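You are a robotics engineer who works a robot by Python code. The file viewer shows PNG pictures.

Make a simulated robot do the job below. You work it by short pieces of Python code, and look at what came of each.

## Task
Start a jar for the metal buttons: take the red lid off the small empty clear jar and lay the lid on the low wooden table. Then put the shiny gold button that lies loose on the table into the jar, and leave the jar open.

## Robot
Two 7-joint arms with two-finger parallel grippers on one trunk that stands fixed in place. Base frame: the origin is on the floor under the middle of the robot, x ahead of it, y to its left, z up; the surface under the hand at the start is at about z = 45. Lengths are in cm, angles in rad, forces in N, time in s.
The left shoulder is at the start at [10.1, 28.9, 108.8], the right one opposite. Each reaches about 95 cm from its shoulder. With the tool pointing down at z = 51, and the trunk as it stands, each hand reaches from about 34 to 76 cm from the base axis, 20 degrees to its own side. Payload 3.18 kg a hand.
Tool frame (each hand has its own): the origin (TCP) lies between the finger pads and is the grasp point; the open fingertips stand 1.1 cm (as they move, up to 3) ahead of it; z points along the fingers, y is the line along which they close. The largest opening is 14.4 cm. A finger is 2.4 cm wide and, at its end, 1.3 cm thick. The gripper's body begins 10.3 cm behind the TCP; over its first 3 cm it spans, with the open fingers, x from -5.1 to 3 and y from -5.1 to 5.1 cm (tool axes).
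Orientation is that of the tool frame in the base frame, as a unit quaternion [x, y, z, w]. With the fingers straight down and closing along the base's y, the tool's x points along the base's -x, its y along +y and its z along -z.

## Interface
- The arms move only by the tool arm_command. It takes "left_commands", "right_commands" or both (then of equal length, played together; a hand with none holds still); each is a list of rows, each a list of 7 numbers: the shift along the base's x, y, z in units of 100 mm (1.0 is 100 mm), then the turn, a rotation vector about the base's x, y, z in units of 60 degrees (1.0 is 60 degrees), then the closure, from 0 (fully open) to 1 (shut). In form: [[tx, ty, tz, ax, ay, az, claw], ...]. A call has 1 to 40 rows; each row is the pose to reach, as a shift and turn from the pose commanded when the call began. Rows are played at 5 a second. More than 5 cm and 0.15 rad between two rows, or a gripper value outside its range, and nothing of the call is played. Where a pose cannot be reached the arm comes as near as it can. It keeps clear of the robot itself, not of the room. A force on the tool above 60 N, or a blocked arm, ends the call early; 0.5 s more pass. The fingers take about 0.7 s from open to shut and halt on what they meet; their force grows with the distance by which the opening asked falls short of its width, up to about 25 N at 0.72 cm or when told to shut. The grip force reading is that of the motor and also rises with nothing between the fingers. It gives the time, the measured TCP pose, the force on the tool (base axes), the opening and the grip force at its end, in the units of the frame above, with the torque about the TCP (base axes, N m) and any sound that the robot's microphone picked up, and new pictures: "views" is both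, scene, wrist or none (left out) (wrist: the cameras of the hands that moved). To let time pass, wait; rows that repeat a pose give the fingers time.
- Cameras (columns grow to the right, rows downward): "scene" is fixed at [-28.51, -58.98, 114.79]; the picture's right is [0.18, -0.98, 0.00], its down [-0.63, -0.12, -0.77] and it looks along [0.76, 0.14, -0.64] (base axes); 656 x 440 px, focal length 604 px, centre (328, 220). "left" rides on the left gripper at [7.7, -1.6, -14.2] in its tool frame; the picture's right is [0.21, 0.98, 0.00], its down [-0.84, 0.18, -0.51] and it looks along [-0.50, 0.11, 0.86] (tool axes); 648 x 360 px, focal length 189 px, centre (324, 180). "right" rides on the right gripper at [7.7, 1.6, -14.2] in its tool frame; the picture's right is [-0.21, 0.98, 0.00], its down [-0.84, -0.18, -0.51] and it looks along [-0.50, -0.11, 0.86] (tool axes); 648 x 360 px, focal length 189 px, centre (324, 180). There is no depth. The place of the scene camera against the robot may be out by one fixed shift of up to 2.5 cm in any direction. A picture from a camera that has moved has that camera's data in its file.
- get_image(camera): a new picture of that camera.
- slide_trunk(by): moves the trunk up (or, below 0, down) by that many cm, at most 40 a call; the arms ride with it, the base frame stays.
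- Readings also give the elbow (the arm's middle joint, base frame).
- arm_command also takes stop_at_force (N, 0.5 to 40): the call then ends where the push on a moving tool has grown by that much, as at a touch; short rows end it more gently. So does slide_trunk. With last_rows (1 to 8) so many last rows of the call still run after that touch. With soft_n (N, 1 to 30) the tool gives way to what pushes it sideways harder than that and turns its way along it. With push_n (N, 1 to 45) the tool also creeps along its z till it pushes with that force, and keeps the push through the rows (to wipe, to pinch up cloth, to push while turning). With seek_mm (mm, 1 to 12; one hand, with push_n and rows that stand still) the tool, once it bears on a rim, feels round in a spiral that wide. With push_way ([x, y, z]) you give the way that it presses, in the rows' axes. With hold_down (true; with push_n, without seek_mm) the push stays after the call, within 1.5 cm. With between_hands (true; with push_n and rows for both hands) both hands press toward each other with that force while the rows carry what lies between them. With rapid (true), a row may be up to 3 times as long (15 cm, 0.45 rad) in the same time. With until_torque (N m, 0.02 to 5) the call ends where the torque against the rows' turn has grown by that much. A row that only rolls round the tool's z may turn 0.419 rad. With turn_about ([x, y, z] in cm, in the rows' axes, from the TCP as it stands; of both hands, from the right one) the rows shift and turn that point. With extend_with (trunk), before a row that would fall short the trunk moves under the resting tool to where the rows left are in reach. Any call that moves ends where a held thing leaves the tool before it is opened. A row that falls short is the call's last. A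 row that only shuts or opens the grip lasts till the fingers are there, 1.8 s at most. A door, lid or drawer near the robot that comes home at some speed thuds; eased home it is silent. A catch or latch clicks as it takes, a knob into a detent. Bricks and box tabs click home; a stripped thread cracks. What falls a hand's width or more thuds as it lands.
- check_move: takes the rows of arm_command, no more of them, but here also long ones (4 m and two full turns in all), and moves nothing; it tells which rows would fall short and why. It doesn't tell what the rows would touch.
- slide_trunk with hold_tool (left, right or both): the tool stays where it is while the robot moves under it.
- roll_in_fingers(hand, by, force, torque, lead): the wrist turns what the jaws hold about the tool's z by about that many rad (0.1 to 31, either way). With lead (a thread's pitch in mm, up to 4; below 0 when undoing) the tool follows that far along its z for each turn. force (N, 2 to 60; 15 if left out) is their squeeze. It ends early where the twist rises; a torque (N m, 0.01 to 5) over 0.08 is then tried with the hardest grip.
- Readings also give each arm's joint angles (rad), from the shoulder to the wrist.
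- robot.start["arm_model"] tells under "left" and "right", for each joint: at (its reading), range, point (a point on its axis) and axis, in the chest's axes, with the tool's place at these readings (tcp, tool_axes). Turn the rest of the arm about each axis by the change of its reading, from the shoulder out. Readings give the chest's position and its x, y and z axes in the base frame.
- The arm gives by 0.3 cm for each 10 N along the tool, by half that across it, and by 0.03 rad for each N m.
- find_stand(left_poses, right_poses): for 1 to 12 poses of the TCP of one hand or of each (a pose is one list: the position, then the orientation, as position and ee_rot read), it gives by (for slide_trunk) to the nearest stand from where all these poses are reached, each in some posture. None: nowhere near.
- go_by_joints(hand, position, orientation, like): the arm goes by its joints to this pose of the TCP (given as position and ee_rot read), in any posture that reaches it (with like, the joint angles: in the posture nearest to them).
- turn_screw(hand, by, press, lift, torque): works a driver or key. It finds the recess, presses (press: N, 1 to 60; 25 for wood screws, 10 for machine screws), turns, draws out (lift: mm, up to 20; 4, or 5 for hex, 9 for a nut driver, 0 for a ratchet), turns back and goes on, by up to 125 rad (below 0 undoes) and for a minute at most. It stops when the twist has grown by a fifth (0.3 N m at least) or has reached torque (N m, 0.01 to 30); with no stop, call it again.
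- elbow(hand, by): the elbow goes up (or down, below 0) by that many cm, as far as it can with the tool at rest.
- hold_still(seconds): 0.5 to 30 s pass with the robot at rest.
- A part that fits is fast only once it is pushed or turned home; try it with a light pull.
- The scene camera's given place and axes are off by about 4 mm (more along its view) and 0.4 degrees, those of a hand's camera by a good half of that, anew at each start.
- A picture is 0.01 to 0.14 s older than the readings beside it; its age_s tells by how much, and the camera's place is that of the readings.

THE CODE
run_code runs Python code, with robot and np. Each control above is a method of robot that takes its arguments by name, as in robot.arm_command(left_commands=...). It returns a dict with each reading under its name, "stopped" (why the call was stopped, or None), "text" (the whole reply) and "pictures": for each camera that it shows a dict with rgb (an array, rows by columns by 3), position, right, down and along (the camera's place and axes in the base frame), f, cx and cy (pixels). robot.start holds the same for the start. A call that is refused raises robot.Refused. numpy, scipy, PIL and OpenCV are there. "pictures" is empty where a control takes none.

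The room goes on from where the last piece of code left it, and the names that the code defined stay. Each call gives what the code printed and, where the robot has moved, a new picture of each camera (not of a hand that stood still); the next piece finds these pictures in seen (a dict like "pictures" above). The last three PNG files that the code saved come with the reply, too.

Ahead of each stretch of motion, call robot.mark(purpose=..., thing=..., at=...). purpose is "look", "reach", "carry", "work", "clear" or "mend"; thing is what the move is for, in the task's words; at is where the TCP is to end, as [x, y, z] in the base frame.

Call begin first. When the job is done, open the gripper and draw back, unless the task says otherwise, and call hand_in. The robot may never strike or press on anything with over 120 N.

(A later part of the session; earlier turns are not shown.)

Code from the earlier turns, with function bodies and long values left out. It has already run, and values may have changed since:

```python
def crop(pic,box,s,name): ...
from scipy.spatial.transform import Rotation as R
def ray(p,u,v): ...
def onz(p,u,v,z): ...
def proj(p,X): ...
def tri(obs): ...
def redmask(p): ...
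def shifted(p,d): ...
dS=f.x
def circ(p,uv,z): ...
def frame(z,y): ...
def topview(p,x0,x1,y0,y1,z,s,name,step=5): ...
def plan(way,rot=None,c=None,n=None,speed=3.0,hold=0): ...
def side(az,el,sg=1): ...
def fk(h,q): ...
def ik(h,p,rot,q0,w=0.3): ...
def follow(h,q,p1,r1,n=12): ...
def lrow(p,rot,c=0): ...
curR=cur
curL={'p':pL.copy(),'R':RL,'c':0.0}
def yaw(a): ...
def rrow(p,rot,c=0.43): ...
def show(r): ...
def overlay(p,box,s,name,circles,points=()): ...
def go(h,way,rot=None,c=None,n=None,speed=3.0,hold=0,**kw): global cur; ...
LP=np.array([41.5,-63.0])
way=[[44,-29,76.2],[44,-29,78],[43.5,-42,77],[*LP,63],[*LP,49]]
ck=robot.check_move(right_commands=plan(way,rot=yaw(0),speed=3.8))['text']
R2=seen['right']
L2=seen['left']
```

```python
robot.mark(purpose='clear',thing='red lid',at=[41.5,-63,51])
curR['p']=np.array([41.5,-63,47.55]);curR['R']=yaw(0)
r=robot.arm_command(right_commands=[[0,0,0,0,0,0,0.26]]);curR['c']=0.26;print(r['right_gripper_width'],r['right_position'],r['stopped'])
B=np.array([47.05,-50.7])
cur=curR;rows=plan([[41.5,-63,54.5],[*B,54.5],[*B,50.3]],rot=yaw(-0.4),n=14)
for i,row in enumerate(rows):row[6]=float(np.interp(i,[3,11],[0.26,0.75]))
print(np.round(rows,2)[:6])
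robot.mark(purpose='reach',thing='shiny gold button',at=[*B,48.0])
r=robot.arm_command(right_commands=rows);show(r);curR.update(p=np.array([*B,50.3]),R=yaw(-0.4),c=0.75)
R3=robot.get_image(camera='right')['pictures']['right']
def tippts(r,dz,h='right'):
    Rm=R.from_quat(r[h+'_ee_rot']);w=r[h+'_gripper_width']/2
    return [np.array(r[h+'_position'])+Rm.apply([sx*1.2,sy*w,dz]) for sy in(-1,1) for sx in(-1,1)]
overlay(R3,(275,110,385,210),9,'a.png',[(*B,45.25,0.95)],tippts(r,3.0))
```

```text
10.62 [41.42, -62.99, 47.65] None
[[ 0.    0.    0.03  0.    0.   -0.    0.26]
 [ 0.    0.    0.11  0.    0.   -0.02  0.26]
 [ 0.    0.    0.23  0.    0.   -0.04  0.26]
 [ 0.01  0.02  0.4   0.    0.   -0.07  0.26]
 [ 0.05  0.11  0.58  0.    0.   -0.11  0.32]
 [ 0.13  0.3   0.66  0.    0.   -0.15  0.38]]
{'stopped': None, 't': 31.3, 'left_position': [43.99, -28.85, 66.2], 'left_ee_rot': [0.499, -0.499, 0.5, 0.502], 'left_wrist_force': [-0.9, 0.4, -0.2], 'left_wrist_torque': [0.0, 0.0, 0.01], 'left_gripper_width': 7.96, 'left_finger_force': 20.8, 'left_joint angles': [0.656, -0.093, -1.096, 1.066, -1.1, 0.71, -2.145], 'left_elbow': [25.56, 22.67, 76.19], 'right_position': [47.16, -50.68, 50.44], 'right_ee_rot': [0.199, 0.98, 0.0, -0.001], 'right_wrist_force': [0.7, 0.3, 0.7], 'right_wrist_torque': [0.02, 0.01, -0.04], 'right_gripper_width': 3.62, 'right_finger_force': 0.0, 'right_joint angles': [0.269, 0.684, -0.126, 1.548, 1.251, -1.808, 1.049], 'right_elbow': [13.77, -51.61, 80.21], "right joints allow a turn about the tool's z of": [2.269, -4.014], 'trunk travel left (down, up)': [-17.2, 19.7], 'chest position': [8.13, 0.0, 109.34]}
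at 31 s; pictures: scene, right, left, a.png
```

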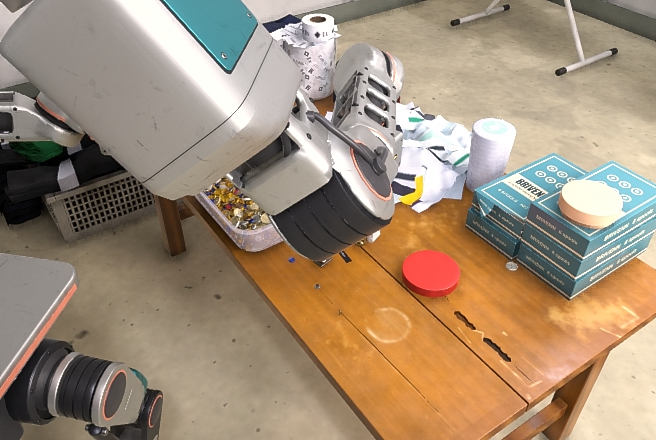

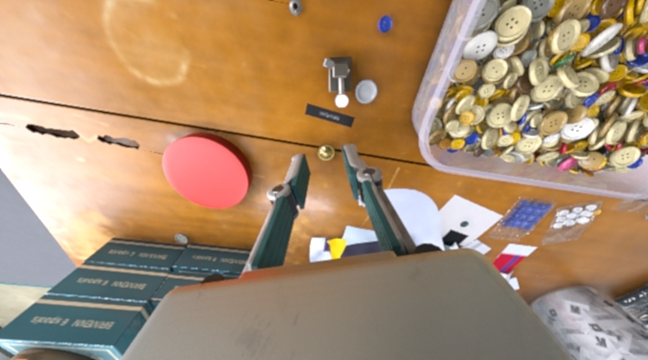

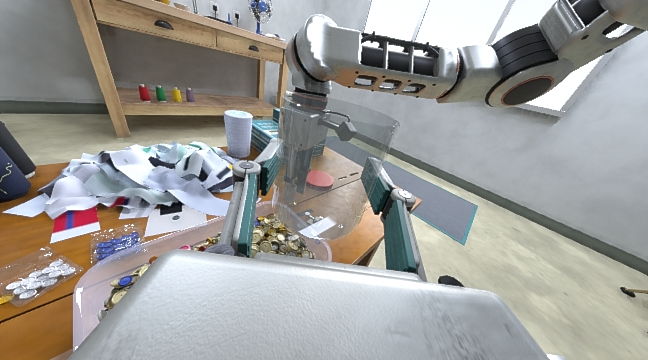

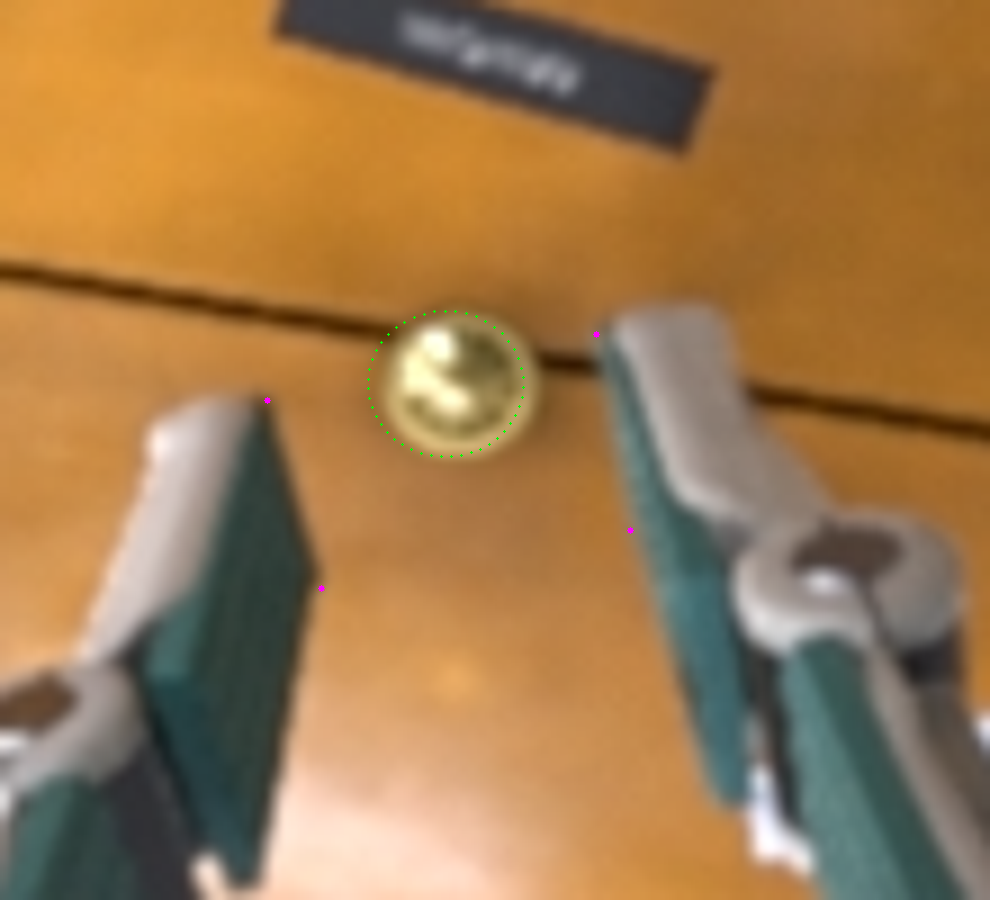

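```python
B=np.array([47.05,-50.6])
r=go('right',[[*B,47.7]],c=0.79,n=9,stop_at_force=2.5)
R4=robot.get_image(camera='right')['pictures']['right']
overlay(R4,(275,110,385,210),9,'a.png',[(*B,45.25,0.95)],tippts(r,3.0))
```

```text
{'stopped': None, 't': 33.9, 'left_position': [43.98, -28.85, 66.2], 'left_ee_rot': [0.499, -0.499, 0.5, 0.501], 'left_wrist_force': [-0.6, -0.2, -0.5], 'left_wrist_torque': [0.02, 0.0, 0.0], 'left_gripper_width': 7.96, 'left_finger_force': 20.8, 'left_joint angles': [0.654, -0.093, -1.096, 1.066, -1.1, 0.71, -2.145], 'left_elbow': [25.56, 22.67, 76.19], 'right_position': [47.11, -50.55, 47.97], 'right_ee_rot': [0.198, 0.98, 0.0, -0.002], 'right_wrist_force': [-0.4, 0.5, 0.6], 'right_wrist_torque': [0.03, 0.02, 0.05], 'right_gripper_width': 2.99, 'right_finger_force': 0.4, 'right_joint angles': [0.279, 0.656, -0.145, 1.48, 1.197, -1.738, 0.991], 'right_elbow': [13.84, -50.82, 79.92], "right joints allow a turn about the tool's z of": [2.443, -4.014], 'trunk travel left (down, up)': [-17.2, 19.7], 'chest position': [8.13, 0.0, 109.34]}
at 34 s; pictures: scene, right, left, a.png
```

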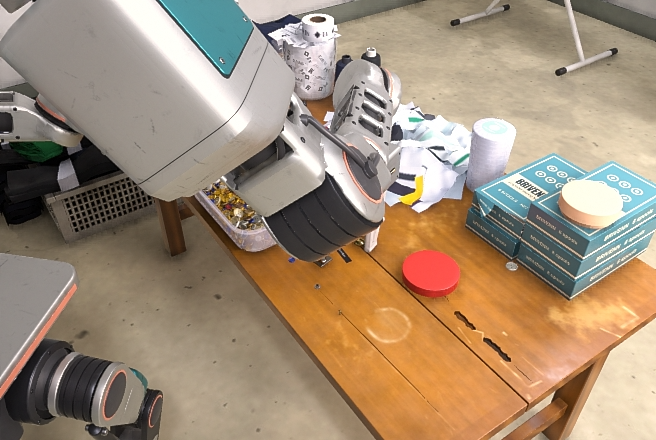

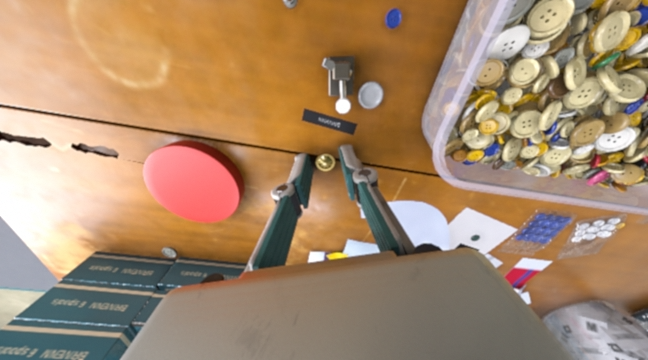

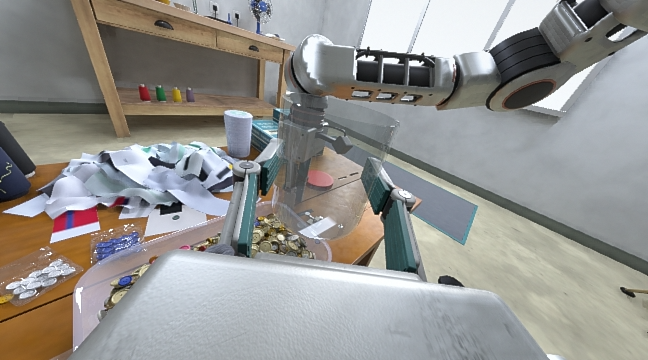

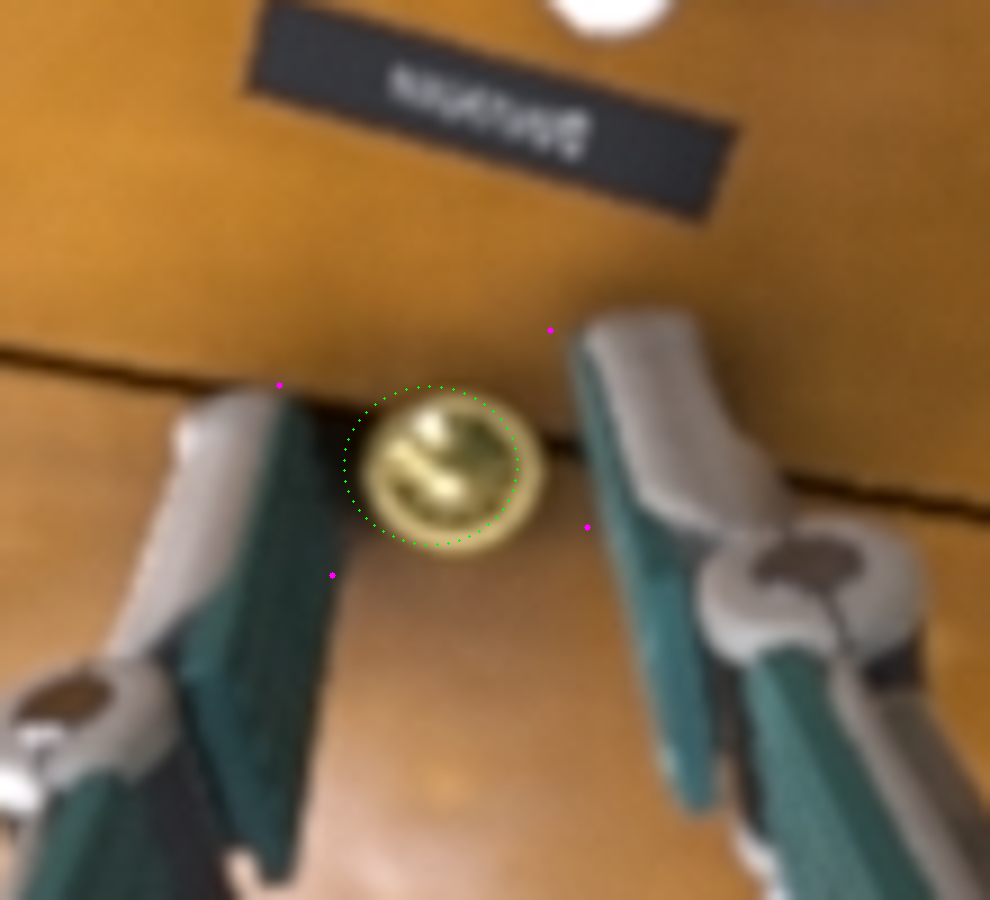

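```python
r=go('right',[[*B,47.4]],n=4,stop_at_force=1.8)
```

```text
{'stopped': "stopped in row 3 (right hand): the force on the tool changed by as much as was asked; the commanded pose now lies on the row's line, as far along as the tool got", 't': 35.0, 'left_position': [43.97, -28.86, 66.2], 'left_ee_rot': [0.5, -0.499, 0.5, 0.501], 'left_wrist_force': [-0.2, 0.2, -0.6], 'left_wrist_torque': [-0.02, -0.02, -0.01], 'left_gripper_width': 7.96, 'left_finger_force': 21.1, 'left_joint angles': [0.654, -0.094, -1.096, 1.066, -1.1, 0.71, -2.145], 'left_elbow': [25.56, 22.67, 76.19], 'right_position': [47.13, -50.6, 47.97], 'right_ee_rot': [0.198, 0.98, 0.0, -0.001], 'right_wrist_force': [0.1, 0.6, -0.1], 'right_wrist_torque': [0.01, 0.0, -0.03], 'right_gripper_width': 2.99, 'right_finger_force': 0.1, 'right_joint angles': [0.279, 0.658, -0.145, 1.478, 1.197, -1.738, 0.991], 'right_elbow': [13.84, -50.82, 79.92], "right joints allow a turn about the tool's z of": [2.443, -4.014], 'trunk travel left (down, up)': [-17.2, 19.7], 'chest position': [8.13, 0.0, 109.33], 'stopped in row 3 (right hand)': "the force on the tool changed by as much as was asked; the commanded pose now lies on the row's line, as far along as the tool got"}
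at 35 s; pictures: scene, left
```

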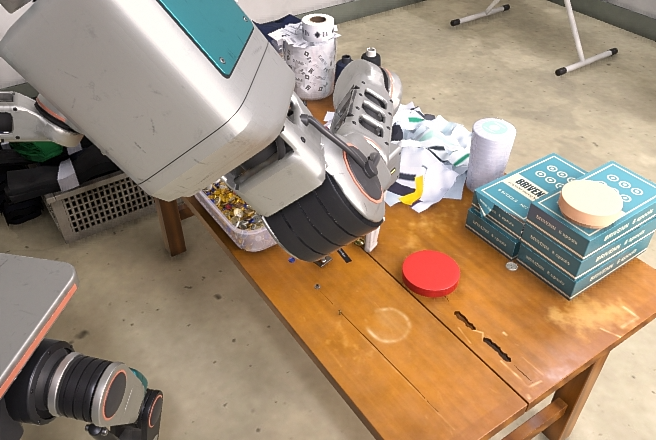

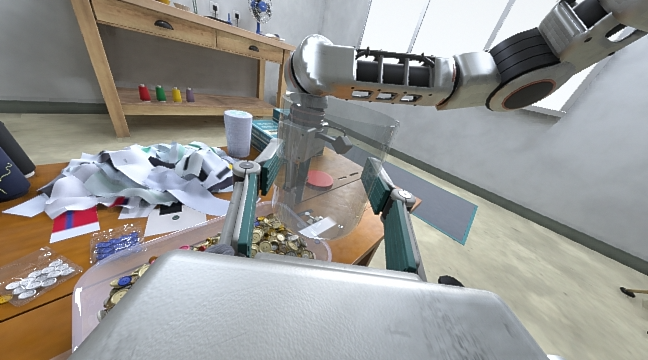

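```python
curR['p']=np.array([*B,47.8]);curR['R']=yaw(-0.4)
r=go('right',[curR['p']],c=0.91,n=4)
if 1.5<r['right_gripper_width']<2.2 and r['right_finger_force']>5:
    robot.mark(purpose='carry',thing='shiny gold button',at=[44,-29,68])
    r=go('right',[[*B,51.5]],n=4)
R4=robot.get_image(camera='right')['pictures']['right']
overlay(R4,(275,110,385,210),9,'a.png',[],tippts(r,3.0))
```

```text
{'stopped': None, 't': 36.4, 'left_position': [43.98, -28.85, 66.2], 'left_ee_rot': [0.499, -0.499, 0.501, 0.502], 'left_wrist_force': [-0.6, 0.0, -0.3], 'left_mean force': [-0.06, -0.07, -0.19], 'left_wrist_torque': [-0.03, -0.01, -0.02], 'left_gripper_width': 7.96, 'left_finger_force': 20.4, 'left_joint angles': [0.656, -0.093, -1.096, 1.066, -1.1, 0.71, -2.145], 'left_elbow': [25.56, 22.67, 76.19], 'right_position': [47.11, -50.73, 48.0], 'right_ee_rot': [0.198, 0.98, 0.0, -0.001], 'right_wrist_force': [-0.5, 0.1, -0.8], 'right_mean force': [0.06, 0.17, 0.08], 'right_wrist_torque': [-0.01, -0.02, 0.0], 'right_gripper_width': 1.89, 'right_finger_force': 16.3, 'right_joint angles': [0.279, 0.658, -0.145, 1.478, 1.197, -1.738, 0.991], 'right_elbow': [14.29, -50.67, 80.15], "right joints allow a turn about the tool's z of": [2.443, -4.014], 'trunk travel left (down, up)': [-17.2, 19.7], 'chest position': [8.13, 0.0, 109.34]}
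{'stopped': None, 't': 37.7, 'left_position': [43.97, -28.86, 66.2], 'left_ee_rot': [0.5, -0.499, 0.501, 0.501], 'left_wrist_force': [0.2, 0.5, -0.3], 'left_wrist_torque': [-0.01, 0.02, 0.01], 'left_gripper_width': 7.96, 'left_finger_force': 19.8, 'left_joint angles': [0.654, -0.094, -1.096, 1.066, -1.1, 0.71, -2.145], 'left_elbow': [25.56, 22.67, 76.19], 'right_position': [47.16, -50.68, 51.79], 'right_ee_rot': [0.198, 0.98, 0.0, -0.001], 'right_wrist_force': [0.1, -0.3, 0.2], 'right_wrist_torque': [0.03, 0.02, 0.03], 'right_gripper_width': 1.89, 'right_finger_force': 16.4, 'right_joint angles': [0.269, 0.703, -0.126, 1.585, 1.286, -1.845, 1.086], 'right_elbow': [13.88, -52.21, 80.79], "right joints allow a turn about the tool's z of": [2.269, -4.189], 'trunk travel left (down, up)': [-17.2, 19.7], 'chest position': [8.13, 0.0, 109.34]}
at 38 s; pictures: scene, right, a.png
```

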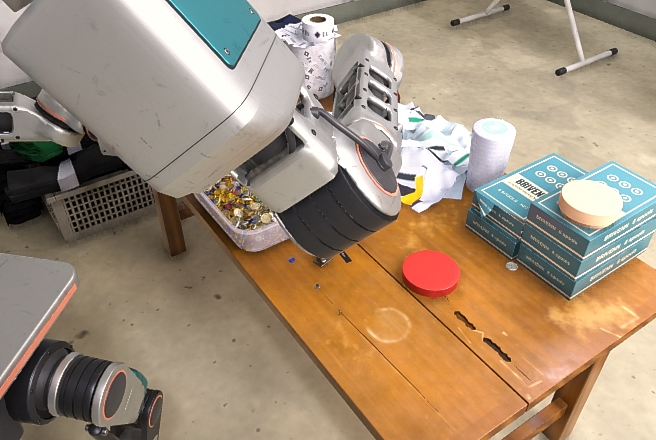

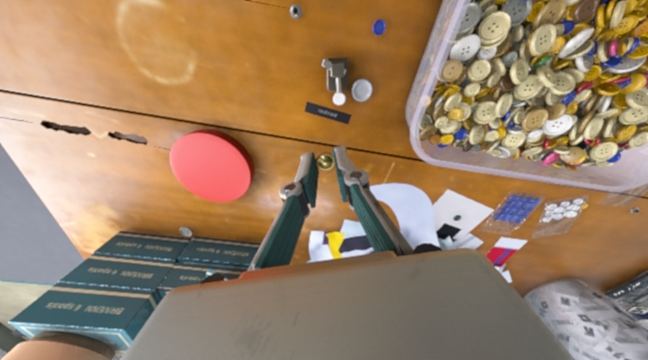

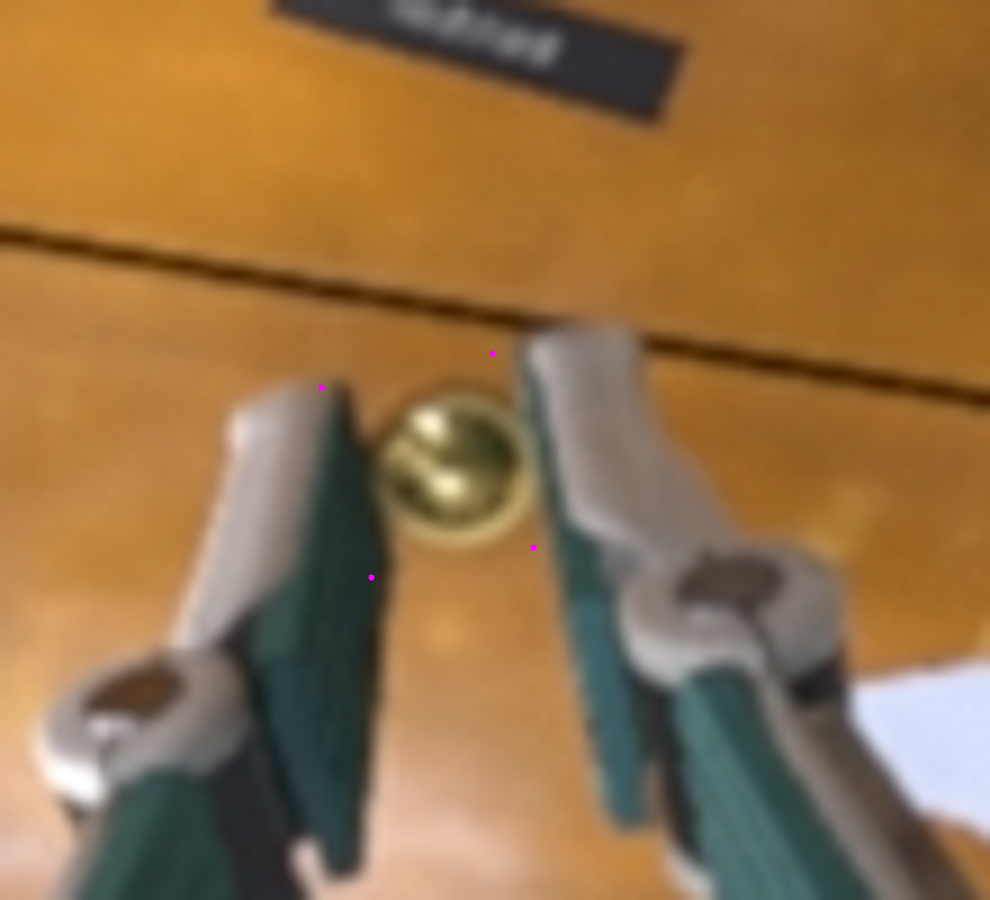

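```python
JC=np.array([43.95,-29.0])
way=[[46,-47,70],[45,-42,79.5],[*JC,79.5],[*JC,75.5]]
cur=curR;rows=plan(way,rot=yaw(0),speed=3.6)
print(np.round(np.array(rows)[:,:3]*10+curR['p'],1)[10:])
ck=robot.check_move(right_commands=rows+[rrow([*JC,70],yaw(0),0.91)])['text'];print(ck)
if ck.startswith('every row'):
    robot.mark(purpose='carry',thing='shiny gold button',at=[*JC,70.0])
    r=go('right',way,rot=yaw(0),speed=3.6)
    R5=robot.get_image(camera='right')['pictures']['right'];L5=robot.get_image(camera='left')['pictures']['left'];S5=shifted(robot.get_image(camera='scene')['pictures']['scene'],dS)
    C=[(*JC,71.75,4.15),(*JC,62.5,4.1)]
    overlay(R5,(255,80,405,230),6,'a.png',C,tippts(r,3.0));overlay(L5,(240,0,440,250),4,'b.png',C,tippts(r,3.0));overlay(S5,(150,20,280,180),6,'c.png',C,tippts(r,3.0))
```

```text
[[ 45.4 -43.8  75.9]
 [ 45.  -41.3  78.2]
 [ 44.7 -38.3  79.2]
 [ 44.5 -35.4  79.5]
 [ 44.3 -32.8  79.4]
 [ 44.1 -30.6  79. ]
 [ 44.  -29.2  77.9]
 [ 44.  -29.   76.6]
 [ 44.  -29.   75.8]
 [ 44.  -29.   75.5]]
every row is in reach
{'stopped': None, 't': 42.2, 'left_position': [43.99, -28.85, 66.2], 'left_ee_rot': [0.499, -0.5, 0.5, 0.502], 'left_wrist_force': [-0.2, 0.0, -0.8], 'left_wrist_torque': [-0.03, -0.02, 0.02], 'left_gripper_width': 7.96, 'left_finger_force': 20.2, 'left_joint angles': [0.656, -0.093, -1.096, 1.068, -1.101, 0.709, -2.143], 'left_elbow': [25.52, 22.76, 76.43], 'right_position': [43.94, -28.88, 75.42], 'right_ee_rot': [0.002, 1.0, 0.002, 0.001], 'right_wrist_force': [0.4, 0.2, 0.7], 'right_wrist_torque': [-0.01, 0.03, 0.04], 'right_gripper_width': 1.89, 'right_finger_force': 16.1, 'right_joint angles': [0.908, 0.918, -0.78, 2.286, 2.091, -2.409, 2.011], 'right_elbow': [26.38, -56.36, 90.92], "right joints allow a turn about the tool's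 z of": [1.047, -5.236], 'trunk travel left (down, up)': [-17.2, 19.7], 'chest position': [8.16, 0.0, 109.31]}
at 42 s; pictures: scene, right, left, a.png, b.png, c.png
```

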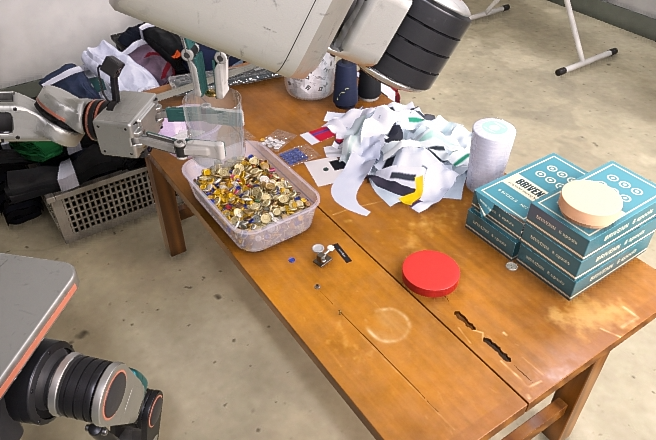

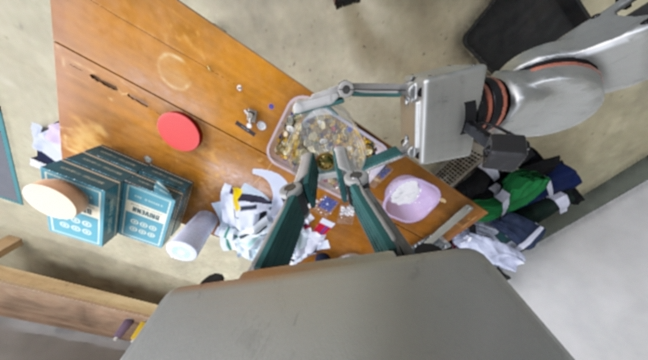

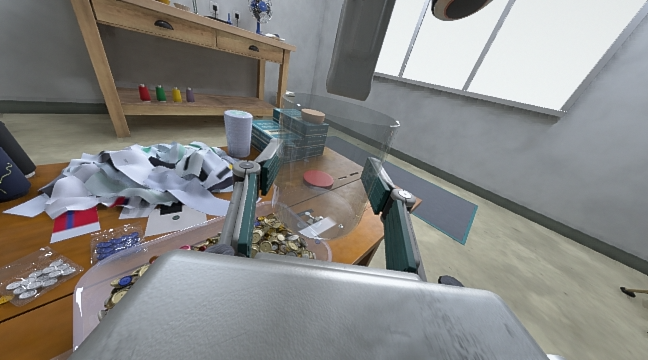

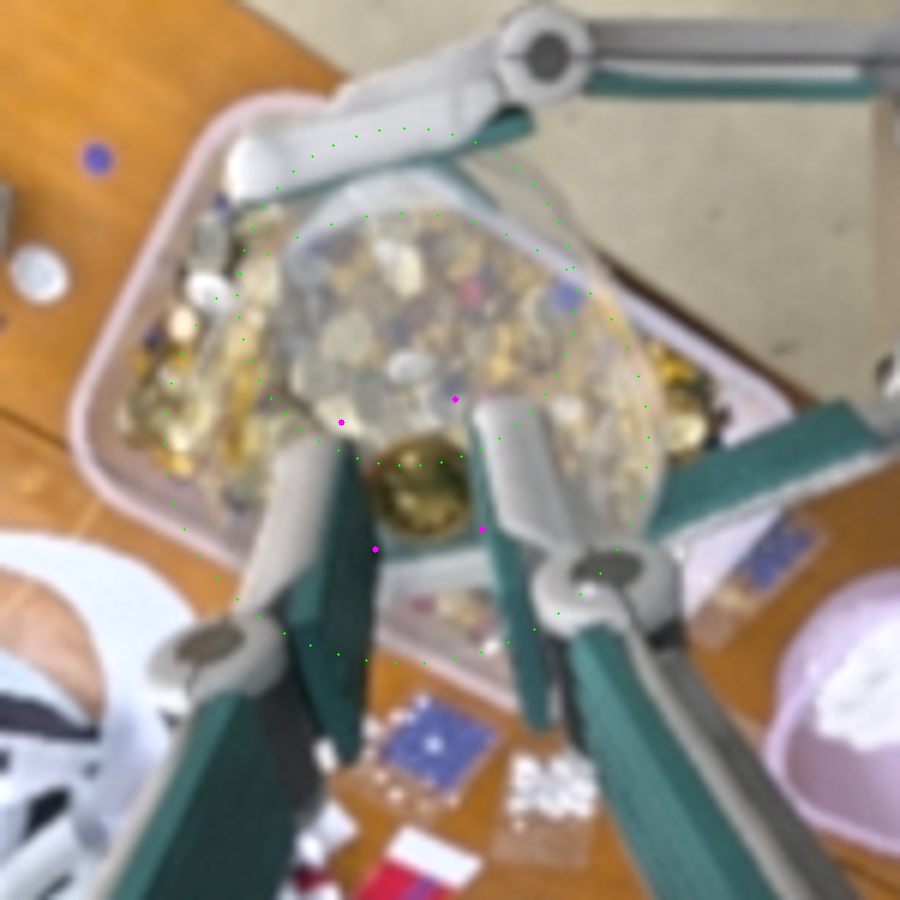

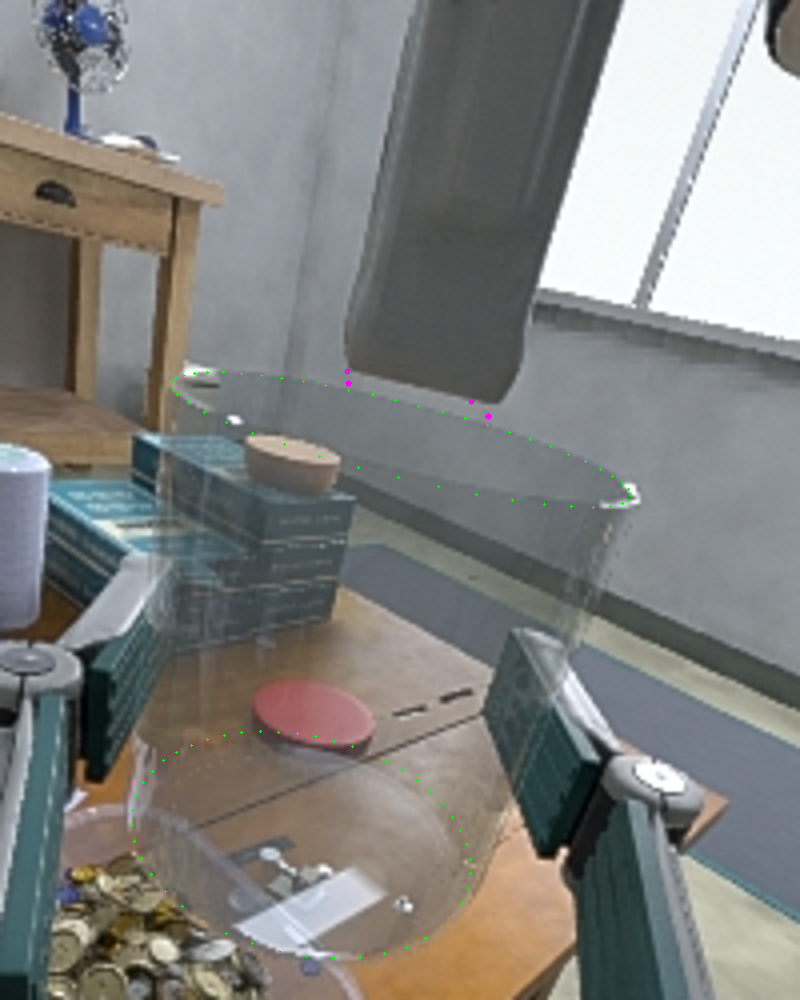

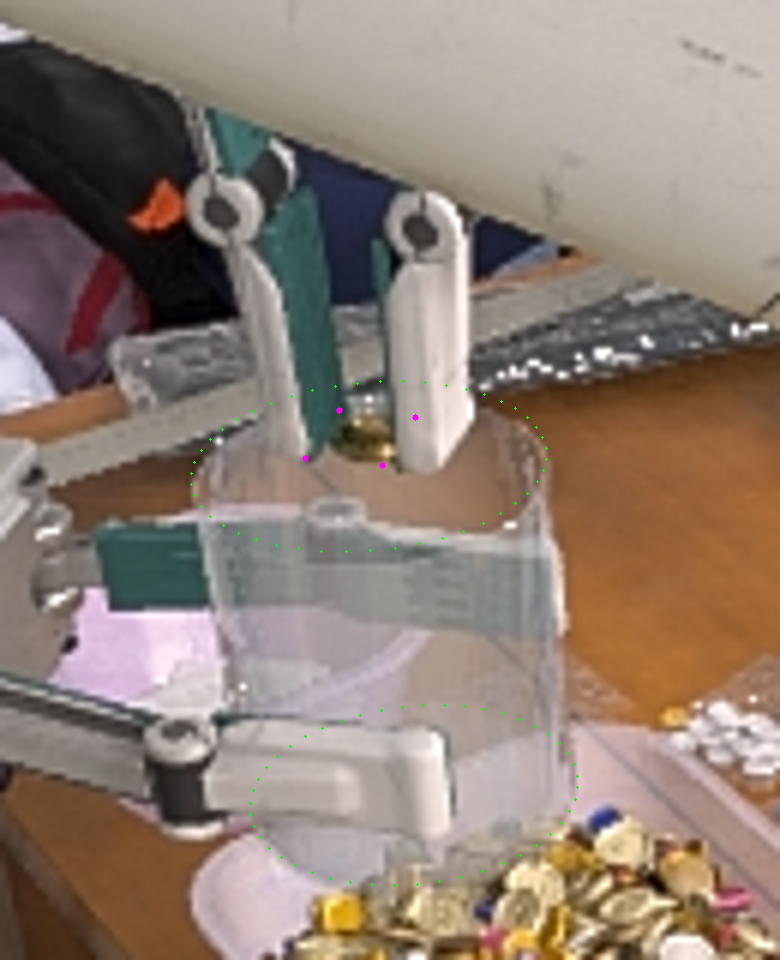

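```python
r=go('right',[[*JC,69.7]],n=7,stop_at_force=5)
if not r['stopped']:
    robot.mark(purpose='clear',thing='shiny gold button',at=[*JC,76.0])
    r=go('right',[curR['p']],c=0.825,n=3)
L5=robot.get_image(camera='left')['pictures']['left'];S5=shifted(robot.get_image(camera='scene')['pictures']['scene'],dS)
crop(L5,(240,20,440,270),4,'b.png');crop(S5,(150,20,280,180),6,'c.png')
```

```text
{'stopped': None, 't': 45.2, 'left_position': [43.99, -28.85, 66.2], 'left_ee_rot': [0.499, -0.499, 0.5, 0.501], 'left_wrist_force': [0.8, 0.2, -0.5], 'left_wrist_torque': [0.03, 0.0, -0.02], 'left_gripper_width': 7.96, 'left_finger_force': 20.8, 'left_joint angles': [0.656, -0.093, -1.096, 1.07, -1.101, 0.707, -2.142], 'left_elbow': [25.52, 22.76, 76.43], 'right_position': [43.91, -29.01, 69.69], 'right_ee_rot': [0.002, 1.0, 0.002, 0.002], 'right_wrist_force': [-0.7, 0.8, -0.8], 'right_wrist_torque': [-0.02, -0.01, 0.01], 'right_gripper_width': 1.89, 'right_finger_force': 16.3, 'right_joint angles': [0.71, 0.848, -0.705, 2.229, 1.869, -2.36, 1.869], 'right_elbow': [23.32, -54.77, 86.81], "right joints allow a turn about the tool's z of": [1.222, -5.061], 'trunk travel left (down, up)': [-17.2, 19.7], 'chest position': [8.17, 0.0, 109.28]}
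{'stopped': None, 't': 46.5, 'left_position': [43.98, -28.86, 66.2], 'left_ee_rot': [0.5, -0.499, 0.501, 0.501], 'left_wrist_force': [0.8, -0.6, 0.0], 'left_mean force': [-0.08, 0.02, -0.57], 'left_wrist_torque': [-0.01, 0.0, -0.01], 'left_gripper_width': 7.96, 'left_finger_force': 21.0, 'left_joint angles': [0.656, -0.093, -1.096, 1.07, -1.101, 0.709, -2.142], 'left_elbow': [25.52, 22.76, 76.43], 'right_position': [43.89, -28.99, 69.68], 'right_ee_rot': [0.002, 1.0, 0.002, 0.001], 'right_wrist_force': [0.7, 0.0, -0.1], 'right_mean force': [0.02, 0.36, -0.07], 'right_wrist_torque': [0.01, -0.01, 0.01], 'right_gripper_width': 2.5, 'right_finger_force': 0.0, 'right_joint angles': [0.71, 0.848, -0.705, 2.229, 1.868, -2.36, 1.869], 'right_elbow': [23.32, -54.77, 86.81], "right joints allow a turn about the tool's z of": [1.222, -5.061], 'trunk travel left (down, up)': [-17.2, 19.7], 'chest position': [8.17, 0.0, 109.28]}
at 47 s; pictures: scene, right, left, b.png, c.png
```

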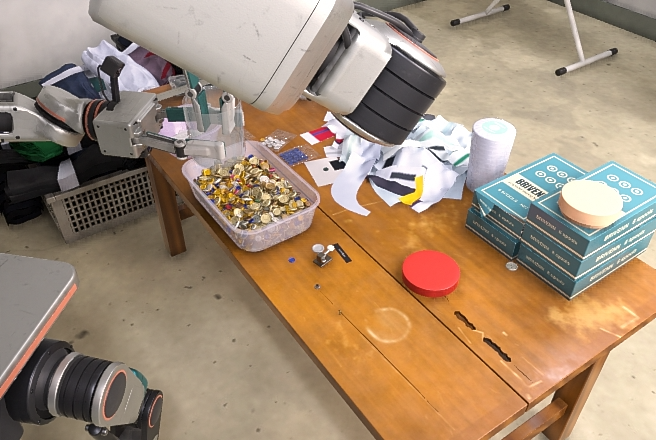

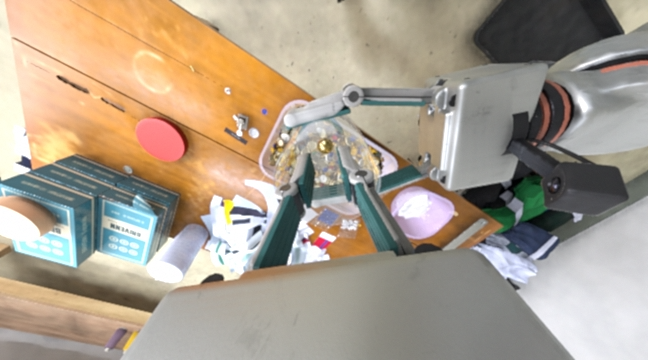

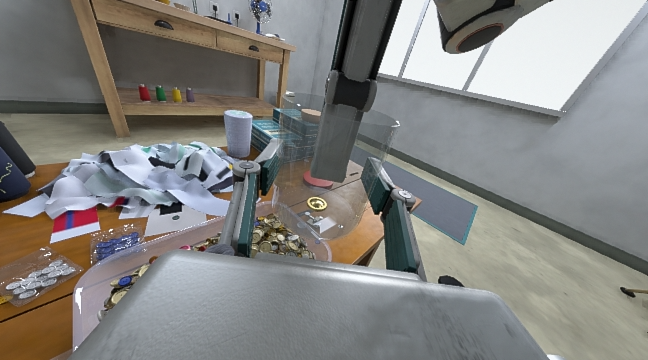

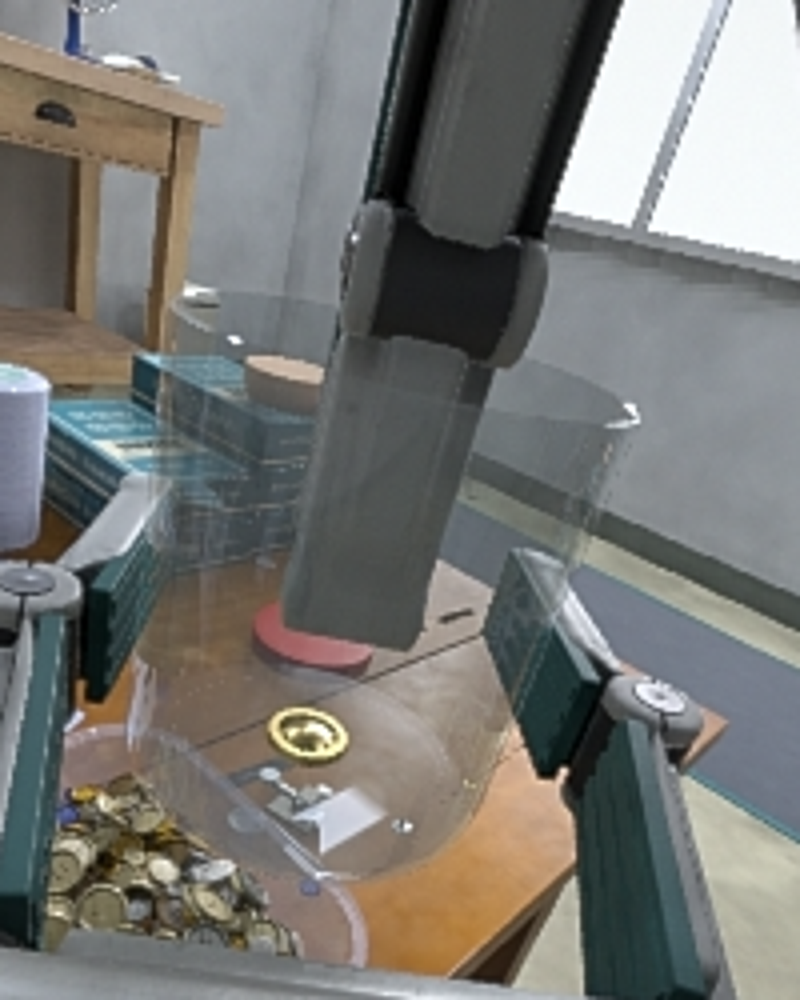

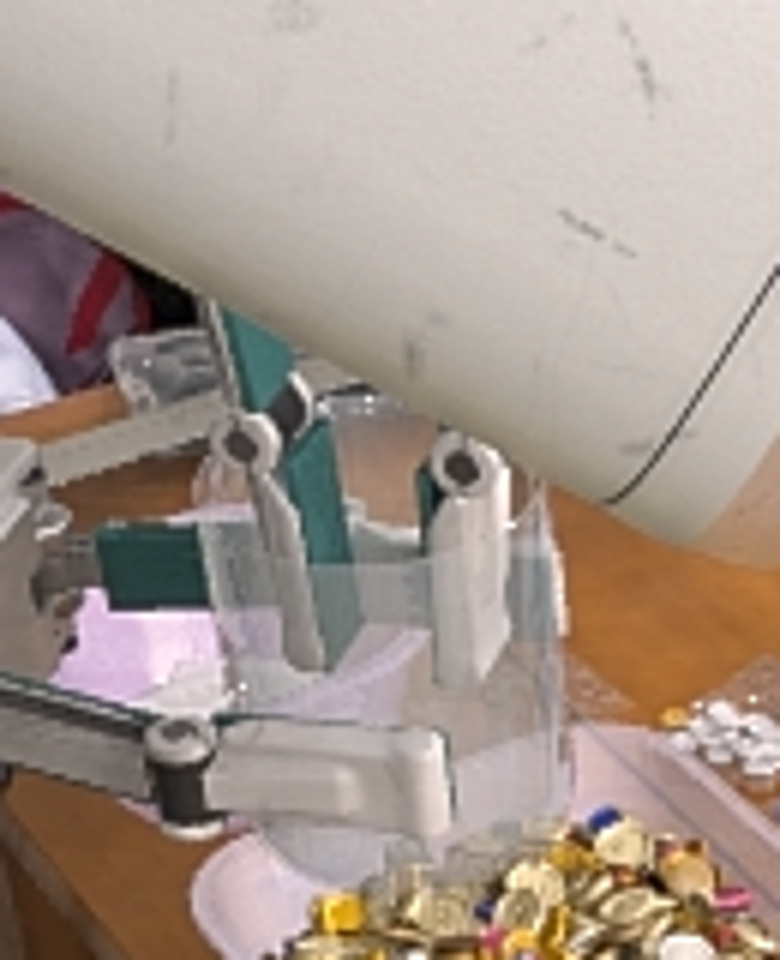

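```python
robot.mark(purpose='reach',thing='small clear jar',at=[*JC,71.6])
zs=[70.4,72.2,74.4,75.8,76.3,76.5,76.5,76.4,76.1,75.6];cs=[.825,.825,.825,.825,.825,.6,.35,.24,.24,.24]
r=robot.arm_command(right_commands=[[0,0,(z-69.7)/10,0,0,0,c] for z,c in zip(zs,cs)]);show(r);curR.update(p=np.array([*JC,75.6]),c=0.24)
if not r['stopped'] and r['right_gripper_width']>10.5:
    r=go('right',[[44.0,-29.0,71.6]],c=0.28,n=5,stop_at_force=6)
    if not r['stopped']:
        r=go('right',[curR['p']],c=0.5,n=4)
L5=robot.get_image(camera='left')['pictures']['left'];S5=shifted(robot.get_image(camera='scene')['pictures']['scene'],dS)
crop(S5,(150,20,280,180),6,'c.png')
```

```text
{'stopped': None, 't': 49.4, 'left_position': [43.98, -28.85, 66.2], 'left_ee_rot': [0.499, -0.498, 0.501, 0.502], 'left_wrist_force': [-0.2, 0.6, -0.5], 'left_wrist_torque': [-0.06, 0.0, -0.02], 'left_gripper_width': 7.96, 'left_finger_force': 20.4, 'left_joint angles': [0.654, -0.094, -1.096, 1.065, -1.1, 0.71, -2.145], 'left_elbow': [25.32, 22.53, 76.45], 'right_position': [44.07, -28.9, 75.79], 'right_ee_rot': [0.002, 1.0, -0.001, -0.001], 'right_wrist_force': [1.1, -0.3, 0.1], 'right_wrist_torque': [0.01, -0.02, 0.01], 'right_gripper_width': 10.88, 'right_finger_force': 0.1, 'right_joint angles': [0.923, 0.922, -0.796, 2.285, 2.1, -2.407, 2.016], 'right_elbow': [26.74, -56.41, 91.6], "right joints allow a turn about the tool's z of": [1.047, -5.236], 'trunk travel left (down, up)': [-17.2, 19.7], 'chest position': [8.12, 0.0, 109.35]}
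{'stopped': None, 't': 51.6, 'left_position': [43.98, -28.86, 66.19], 'left_ee_rot': [0.5, -0.498, 0.501, 0.501], 'left_wrist_force': [0.9, -0.2, -1.1], 'left_wrist_torque': [0.01, -0.01, -0.02], 'left_gripper_width': 7.96, 'left_finger_force': 20.2, 'left_joint angles': [0.654, -0.094, -1.094, 1.065, -1.1, 0.712, -2.147], 'left_elbow': [25.75, 22.73, 76.36], 'right_position': [44.16, -28.93, 71.68], 'right_ee_rot': [0.002, 1.0, 0.0, -0.003], 'right_wrist_force': [-1.5, 0.8, 1.0], 'right_wrist_torque': [-0.03, 0.06, 0.01], 'right_gripper_width': 10.29, 'right_finger_force': 0.1, 'right_joint angles': [0.77, 0.864, -0.726, 2.239, 1.953, -2.396, 1.925], 'right_elbow': [24.81, -55.28, 88.46], "right joints allow a turn about the tool's z of": [1.222, -5.061], 'trunk travel left (down, up)': [-17.2, 19.7], 'chest position': [8.12, 0.0, 109.36]}
{'stopped': None, 't': 52.9, 'left_position': [43.93, -28.96, 66.32], 'left_ee_rot': [0.5, -0.5, 0.499, 0.501], 'left_wrist_force': [-0.3, -2.9, -0.5], 'left_mean force': [-0.16, -1.05, -0.68], 'left_wrist_torque': [0.07, -0.03, 0.0], 'left_gripper_width': 7.96, 'left_finger_force': 20.4, 'left_joint angles': [0.656, -0.096, -1.098, 1.065, -1.101, 0.709, -2.143], 'left_elbow': [25.58, 22.54, 76.49], 'right_position': [44.15, -28.89, 71.72], 'right_ee_rot': [0.002, 1.0, 0.001, -0.002], 'right_wrist_force': [0.9, 2.9, 0.3], 'right_mean force': [0.14, 1.25, 0.27], 'right_wrist_torque': [0.09, 0.02, 0.03], 'right_gripper_width': 8.13, 'right_finger_force': 23.9, 'right_joint angles': [0.766, 0.866, -0.721, 2.241, 1.951, -2.391, 1.92], 'right_elbow': [24.61, -55.32, 88.32], "right joints allow a turn about the tool's z of": [1.222, -5.061], 'trunk travel left (down, up)': [-17.2, 19.7], 'chest position': [8.11, 0.0, 109.37]}
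at 53 s; pictures: scene, right, left, c.png
```

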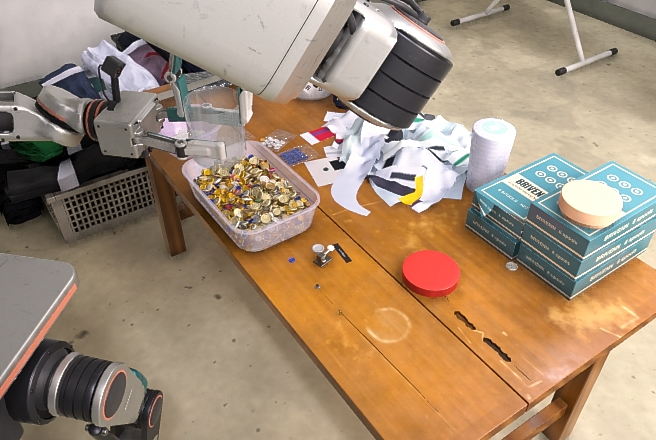

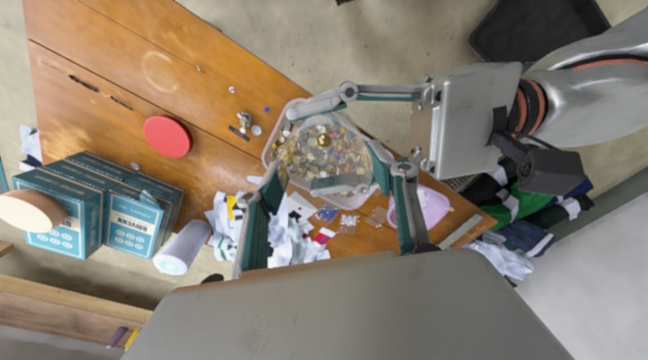

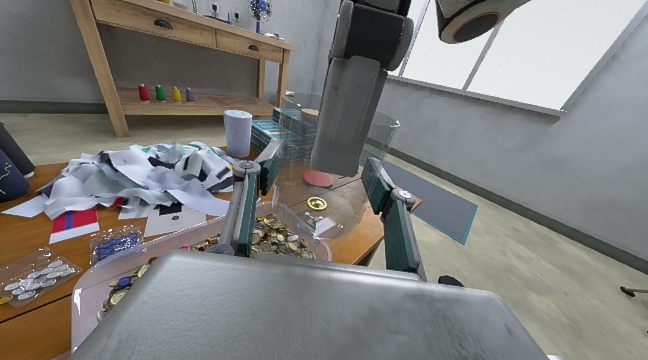

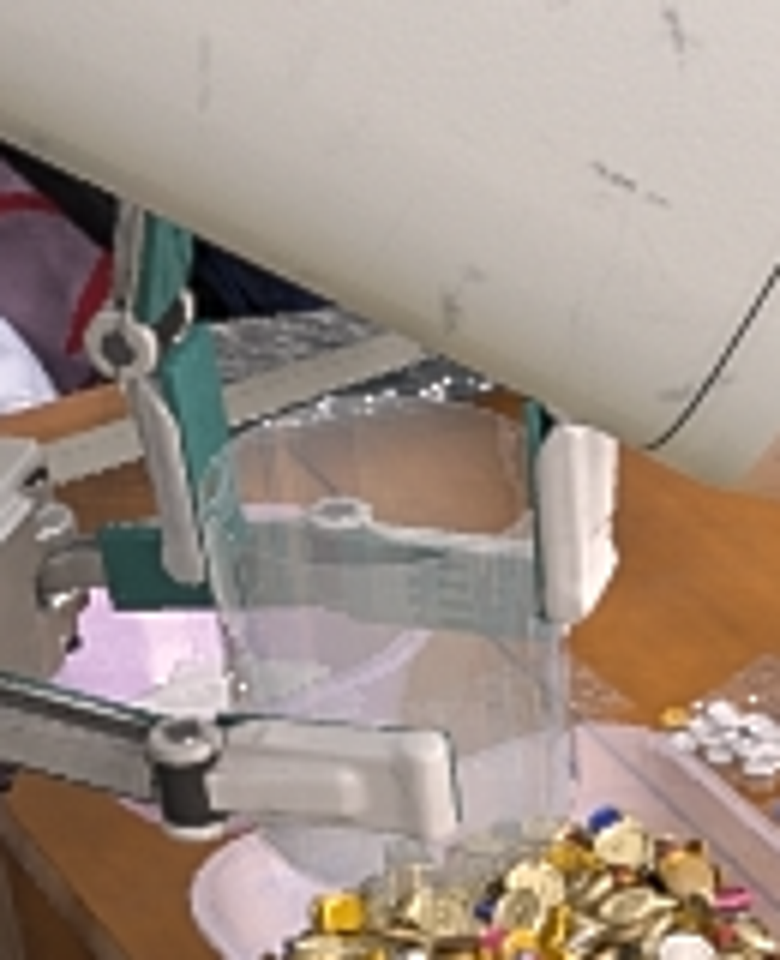

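```python
J0=np.array([26.95,-60.75])
wayR=[[43,-41,71.6],[*J0,69],[*J0,55.8]];wayL=[[44,-20,66.4],[44,-12,72]]
robot.mark(purpose='clear',thing='small clear jar',at=wayL[-1])
r=robot.arm_command(left_commands=[[0,0,0,0,0,0,0.1]]);curL['c']=0.1;print(r['left_gripper_width'],r['right_gripper_width'],r['stopped'])
cur=curL;rl=plan(wayL,n=12,hold=8)
cur=curR;rr=plan(wayR,rot=yaw(0.25),n=20)
ck=robot.check_move(left_commands=rl,right_commands=rr)['text'];print(ck)
if ck.startswith('every row') and r['right_gripper_width']>7.7:
    robot.mark(purpose='carry',thing='small clear jar',at=[*J0,54.6])
    r=robot.arm_command(left_commands=rl,right_commands=rr);show(r)
    curL.update(p=np.array(wayL[-1],float));curR.update(p=np.array(wayR[-1]),R=yaw(0.25))
    if not r['stopped']:
        r=go('right',[[*J0,53.9]],n=7,stop_at_force=3)
crop(robot.get_image(camera='scene')['pictures']['scene'],(340,220,510,380),6,'b.png')
```

```text
12.98 8.13 None
every row is in reach
{'stopped': None, 't': 58.4, 'left_position': [43.97, -12.03, 71.93], 'left_ee_rot': [-0.5, 0.501, -0.499, -0.5], 'left_wrist_force': [-0.5, -0.5, 0.2], 'left_wrist_torque': [0.01, 0.0, 0.0], 'left_gripper_width': 12.98, 'left_finger_force': 0.0, 'left_joint angles': [0.637, 0.389, -1.077, 1.63, -1.101, 0.677, -1.888], 'left_elbow': [24.7, 40.15, 77.28], 'right_position': [26.85, -60.8, 55.8], 'right_ee_rot': [-0.126, 0.992, 0.0, -0.001], 'right_wrist_force': [-0.3, 0.1, 0.5], 'right_wrist_torque': [0.0, -0.02, 0.01], 'right_gripper_width': 8.13, 'right_finger_force': 23.7, 'right_joint angles': [-0.346, 0.546, 0.602, 1.906, 1.375, -1.953, 0.094], 'right_elbow': [-4.97, -49.39, 82.15], "left joints allow a turn about the tool's z of": [1.222, -6.283], "right joints allow a turn about the tool's z of": [2.967, -3.142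], 'trunk travel left (down, up)': [-17.2, 19.7], 'chest position': [8.15, 0.0, 109.31]}
{'stopped': "stopped in row 7 (right hand): the force on the tool changed by as much as was asked; the commanded pose now lies on the row's line, as far along as the tool got", 't': 60.3, 'left_position': [43.96, -12.03, 71.91], 'left_ee_rot': [-0.5, 0.501, -0.499, -0.5], 'left_wrist_force': [0.1, 0.0, 0.1], 'left_wrist_torque': [0.0, 0.02, -0.01], 'left_gripper_width': 12.98, 'left_finger_force': 0.1, 'left_joint angles': [0.637, 0.389, -1.077, 1.63, -1.101, 0.677, -1.888], 'left_elbow': [24.7, 40.15, 77.28], 'right_position': [26.97, -60.65, 54.44], 'right_ee_rot': [-0.126, 0.992, -0.001, -0.002], 'right_wrist_force': [-0.4, -0.2, 0.4], 'right_wrist_torque': [-0.07, 0.04, -0.03], 'right_gripper_width': 8.13, 'right_finger_force': 23.9, 'right_joint angles': [-0.333, 0.534, 0.578, 1.878, 1.332, -1.916, 0.068], 'right_elbow': [-4.55, -49.1, 81.87], "right joints allow a turn about the tool's z of": [2.793, -3.142], 'trunk travel left (down, up)': [-17.2, 19.7], 'chest position': [8.15, 0.01, 109.3], 'stopped in row 7 (right hand)': "the force on the tool changed by as much as was asked; the commanded pose now lies on the row's line, as far along as the tool got"}
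at 60 s; pictures: scene, right, left, b.png
```

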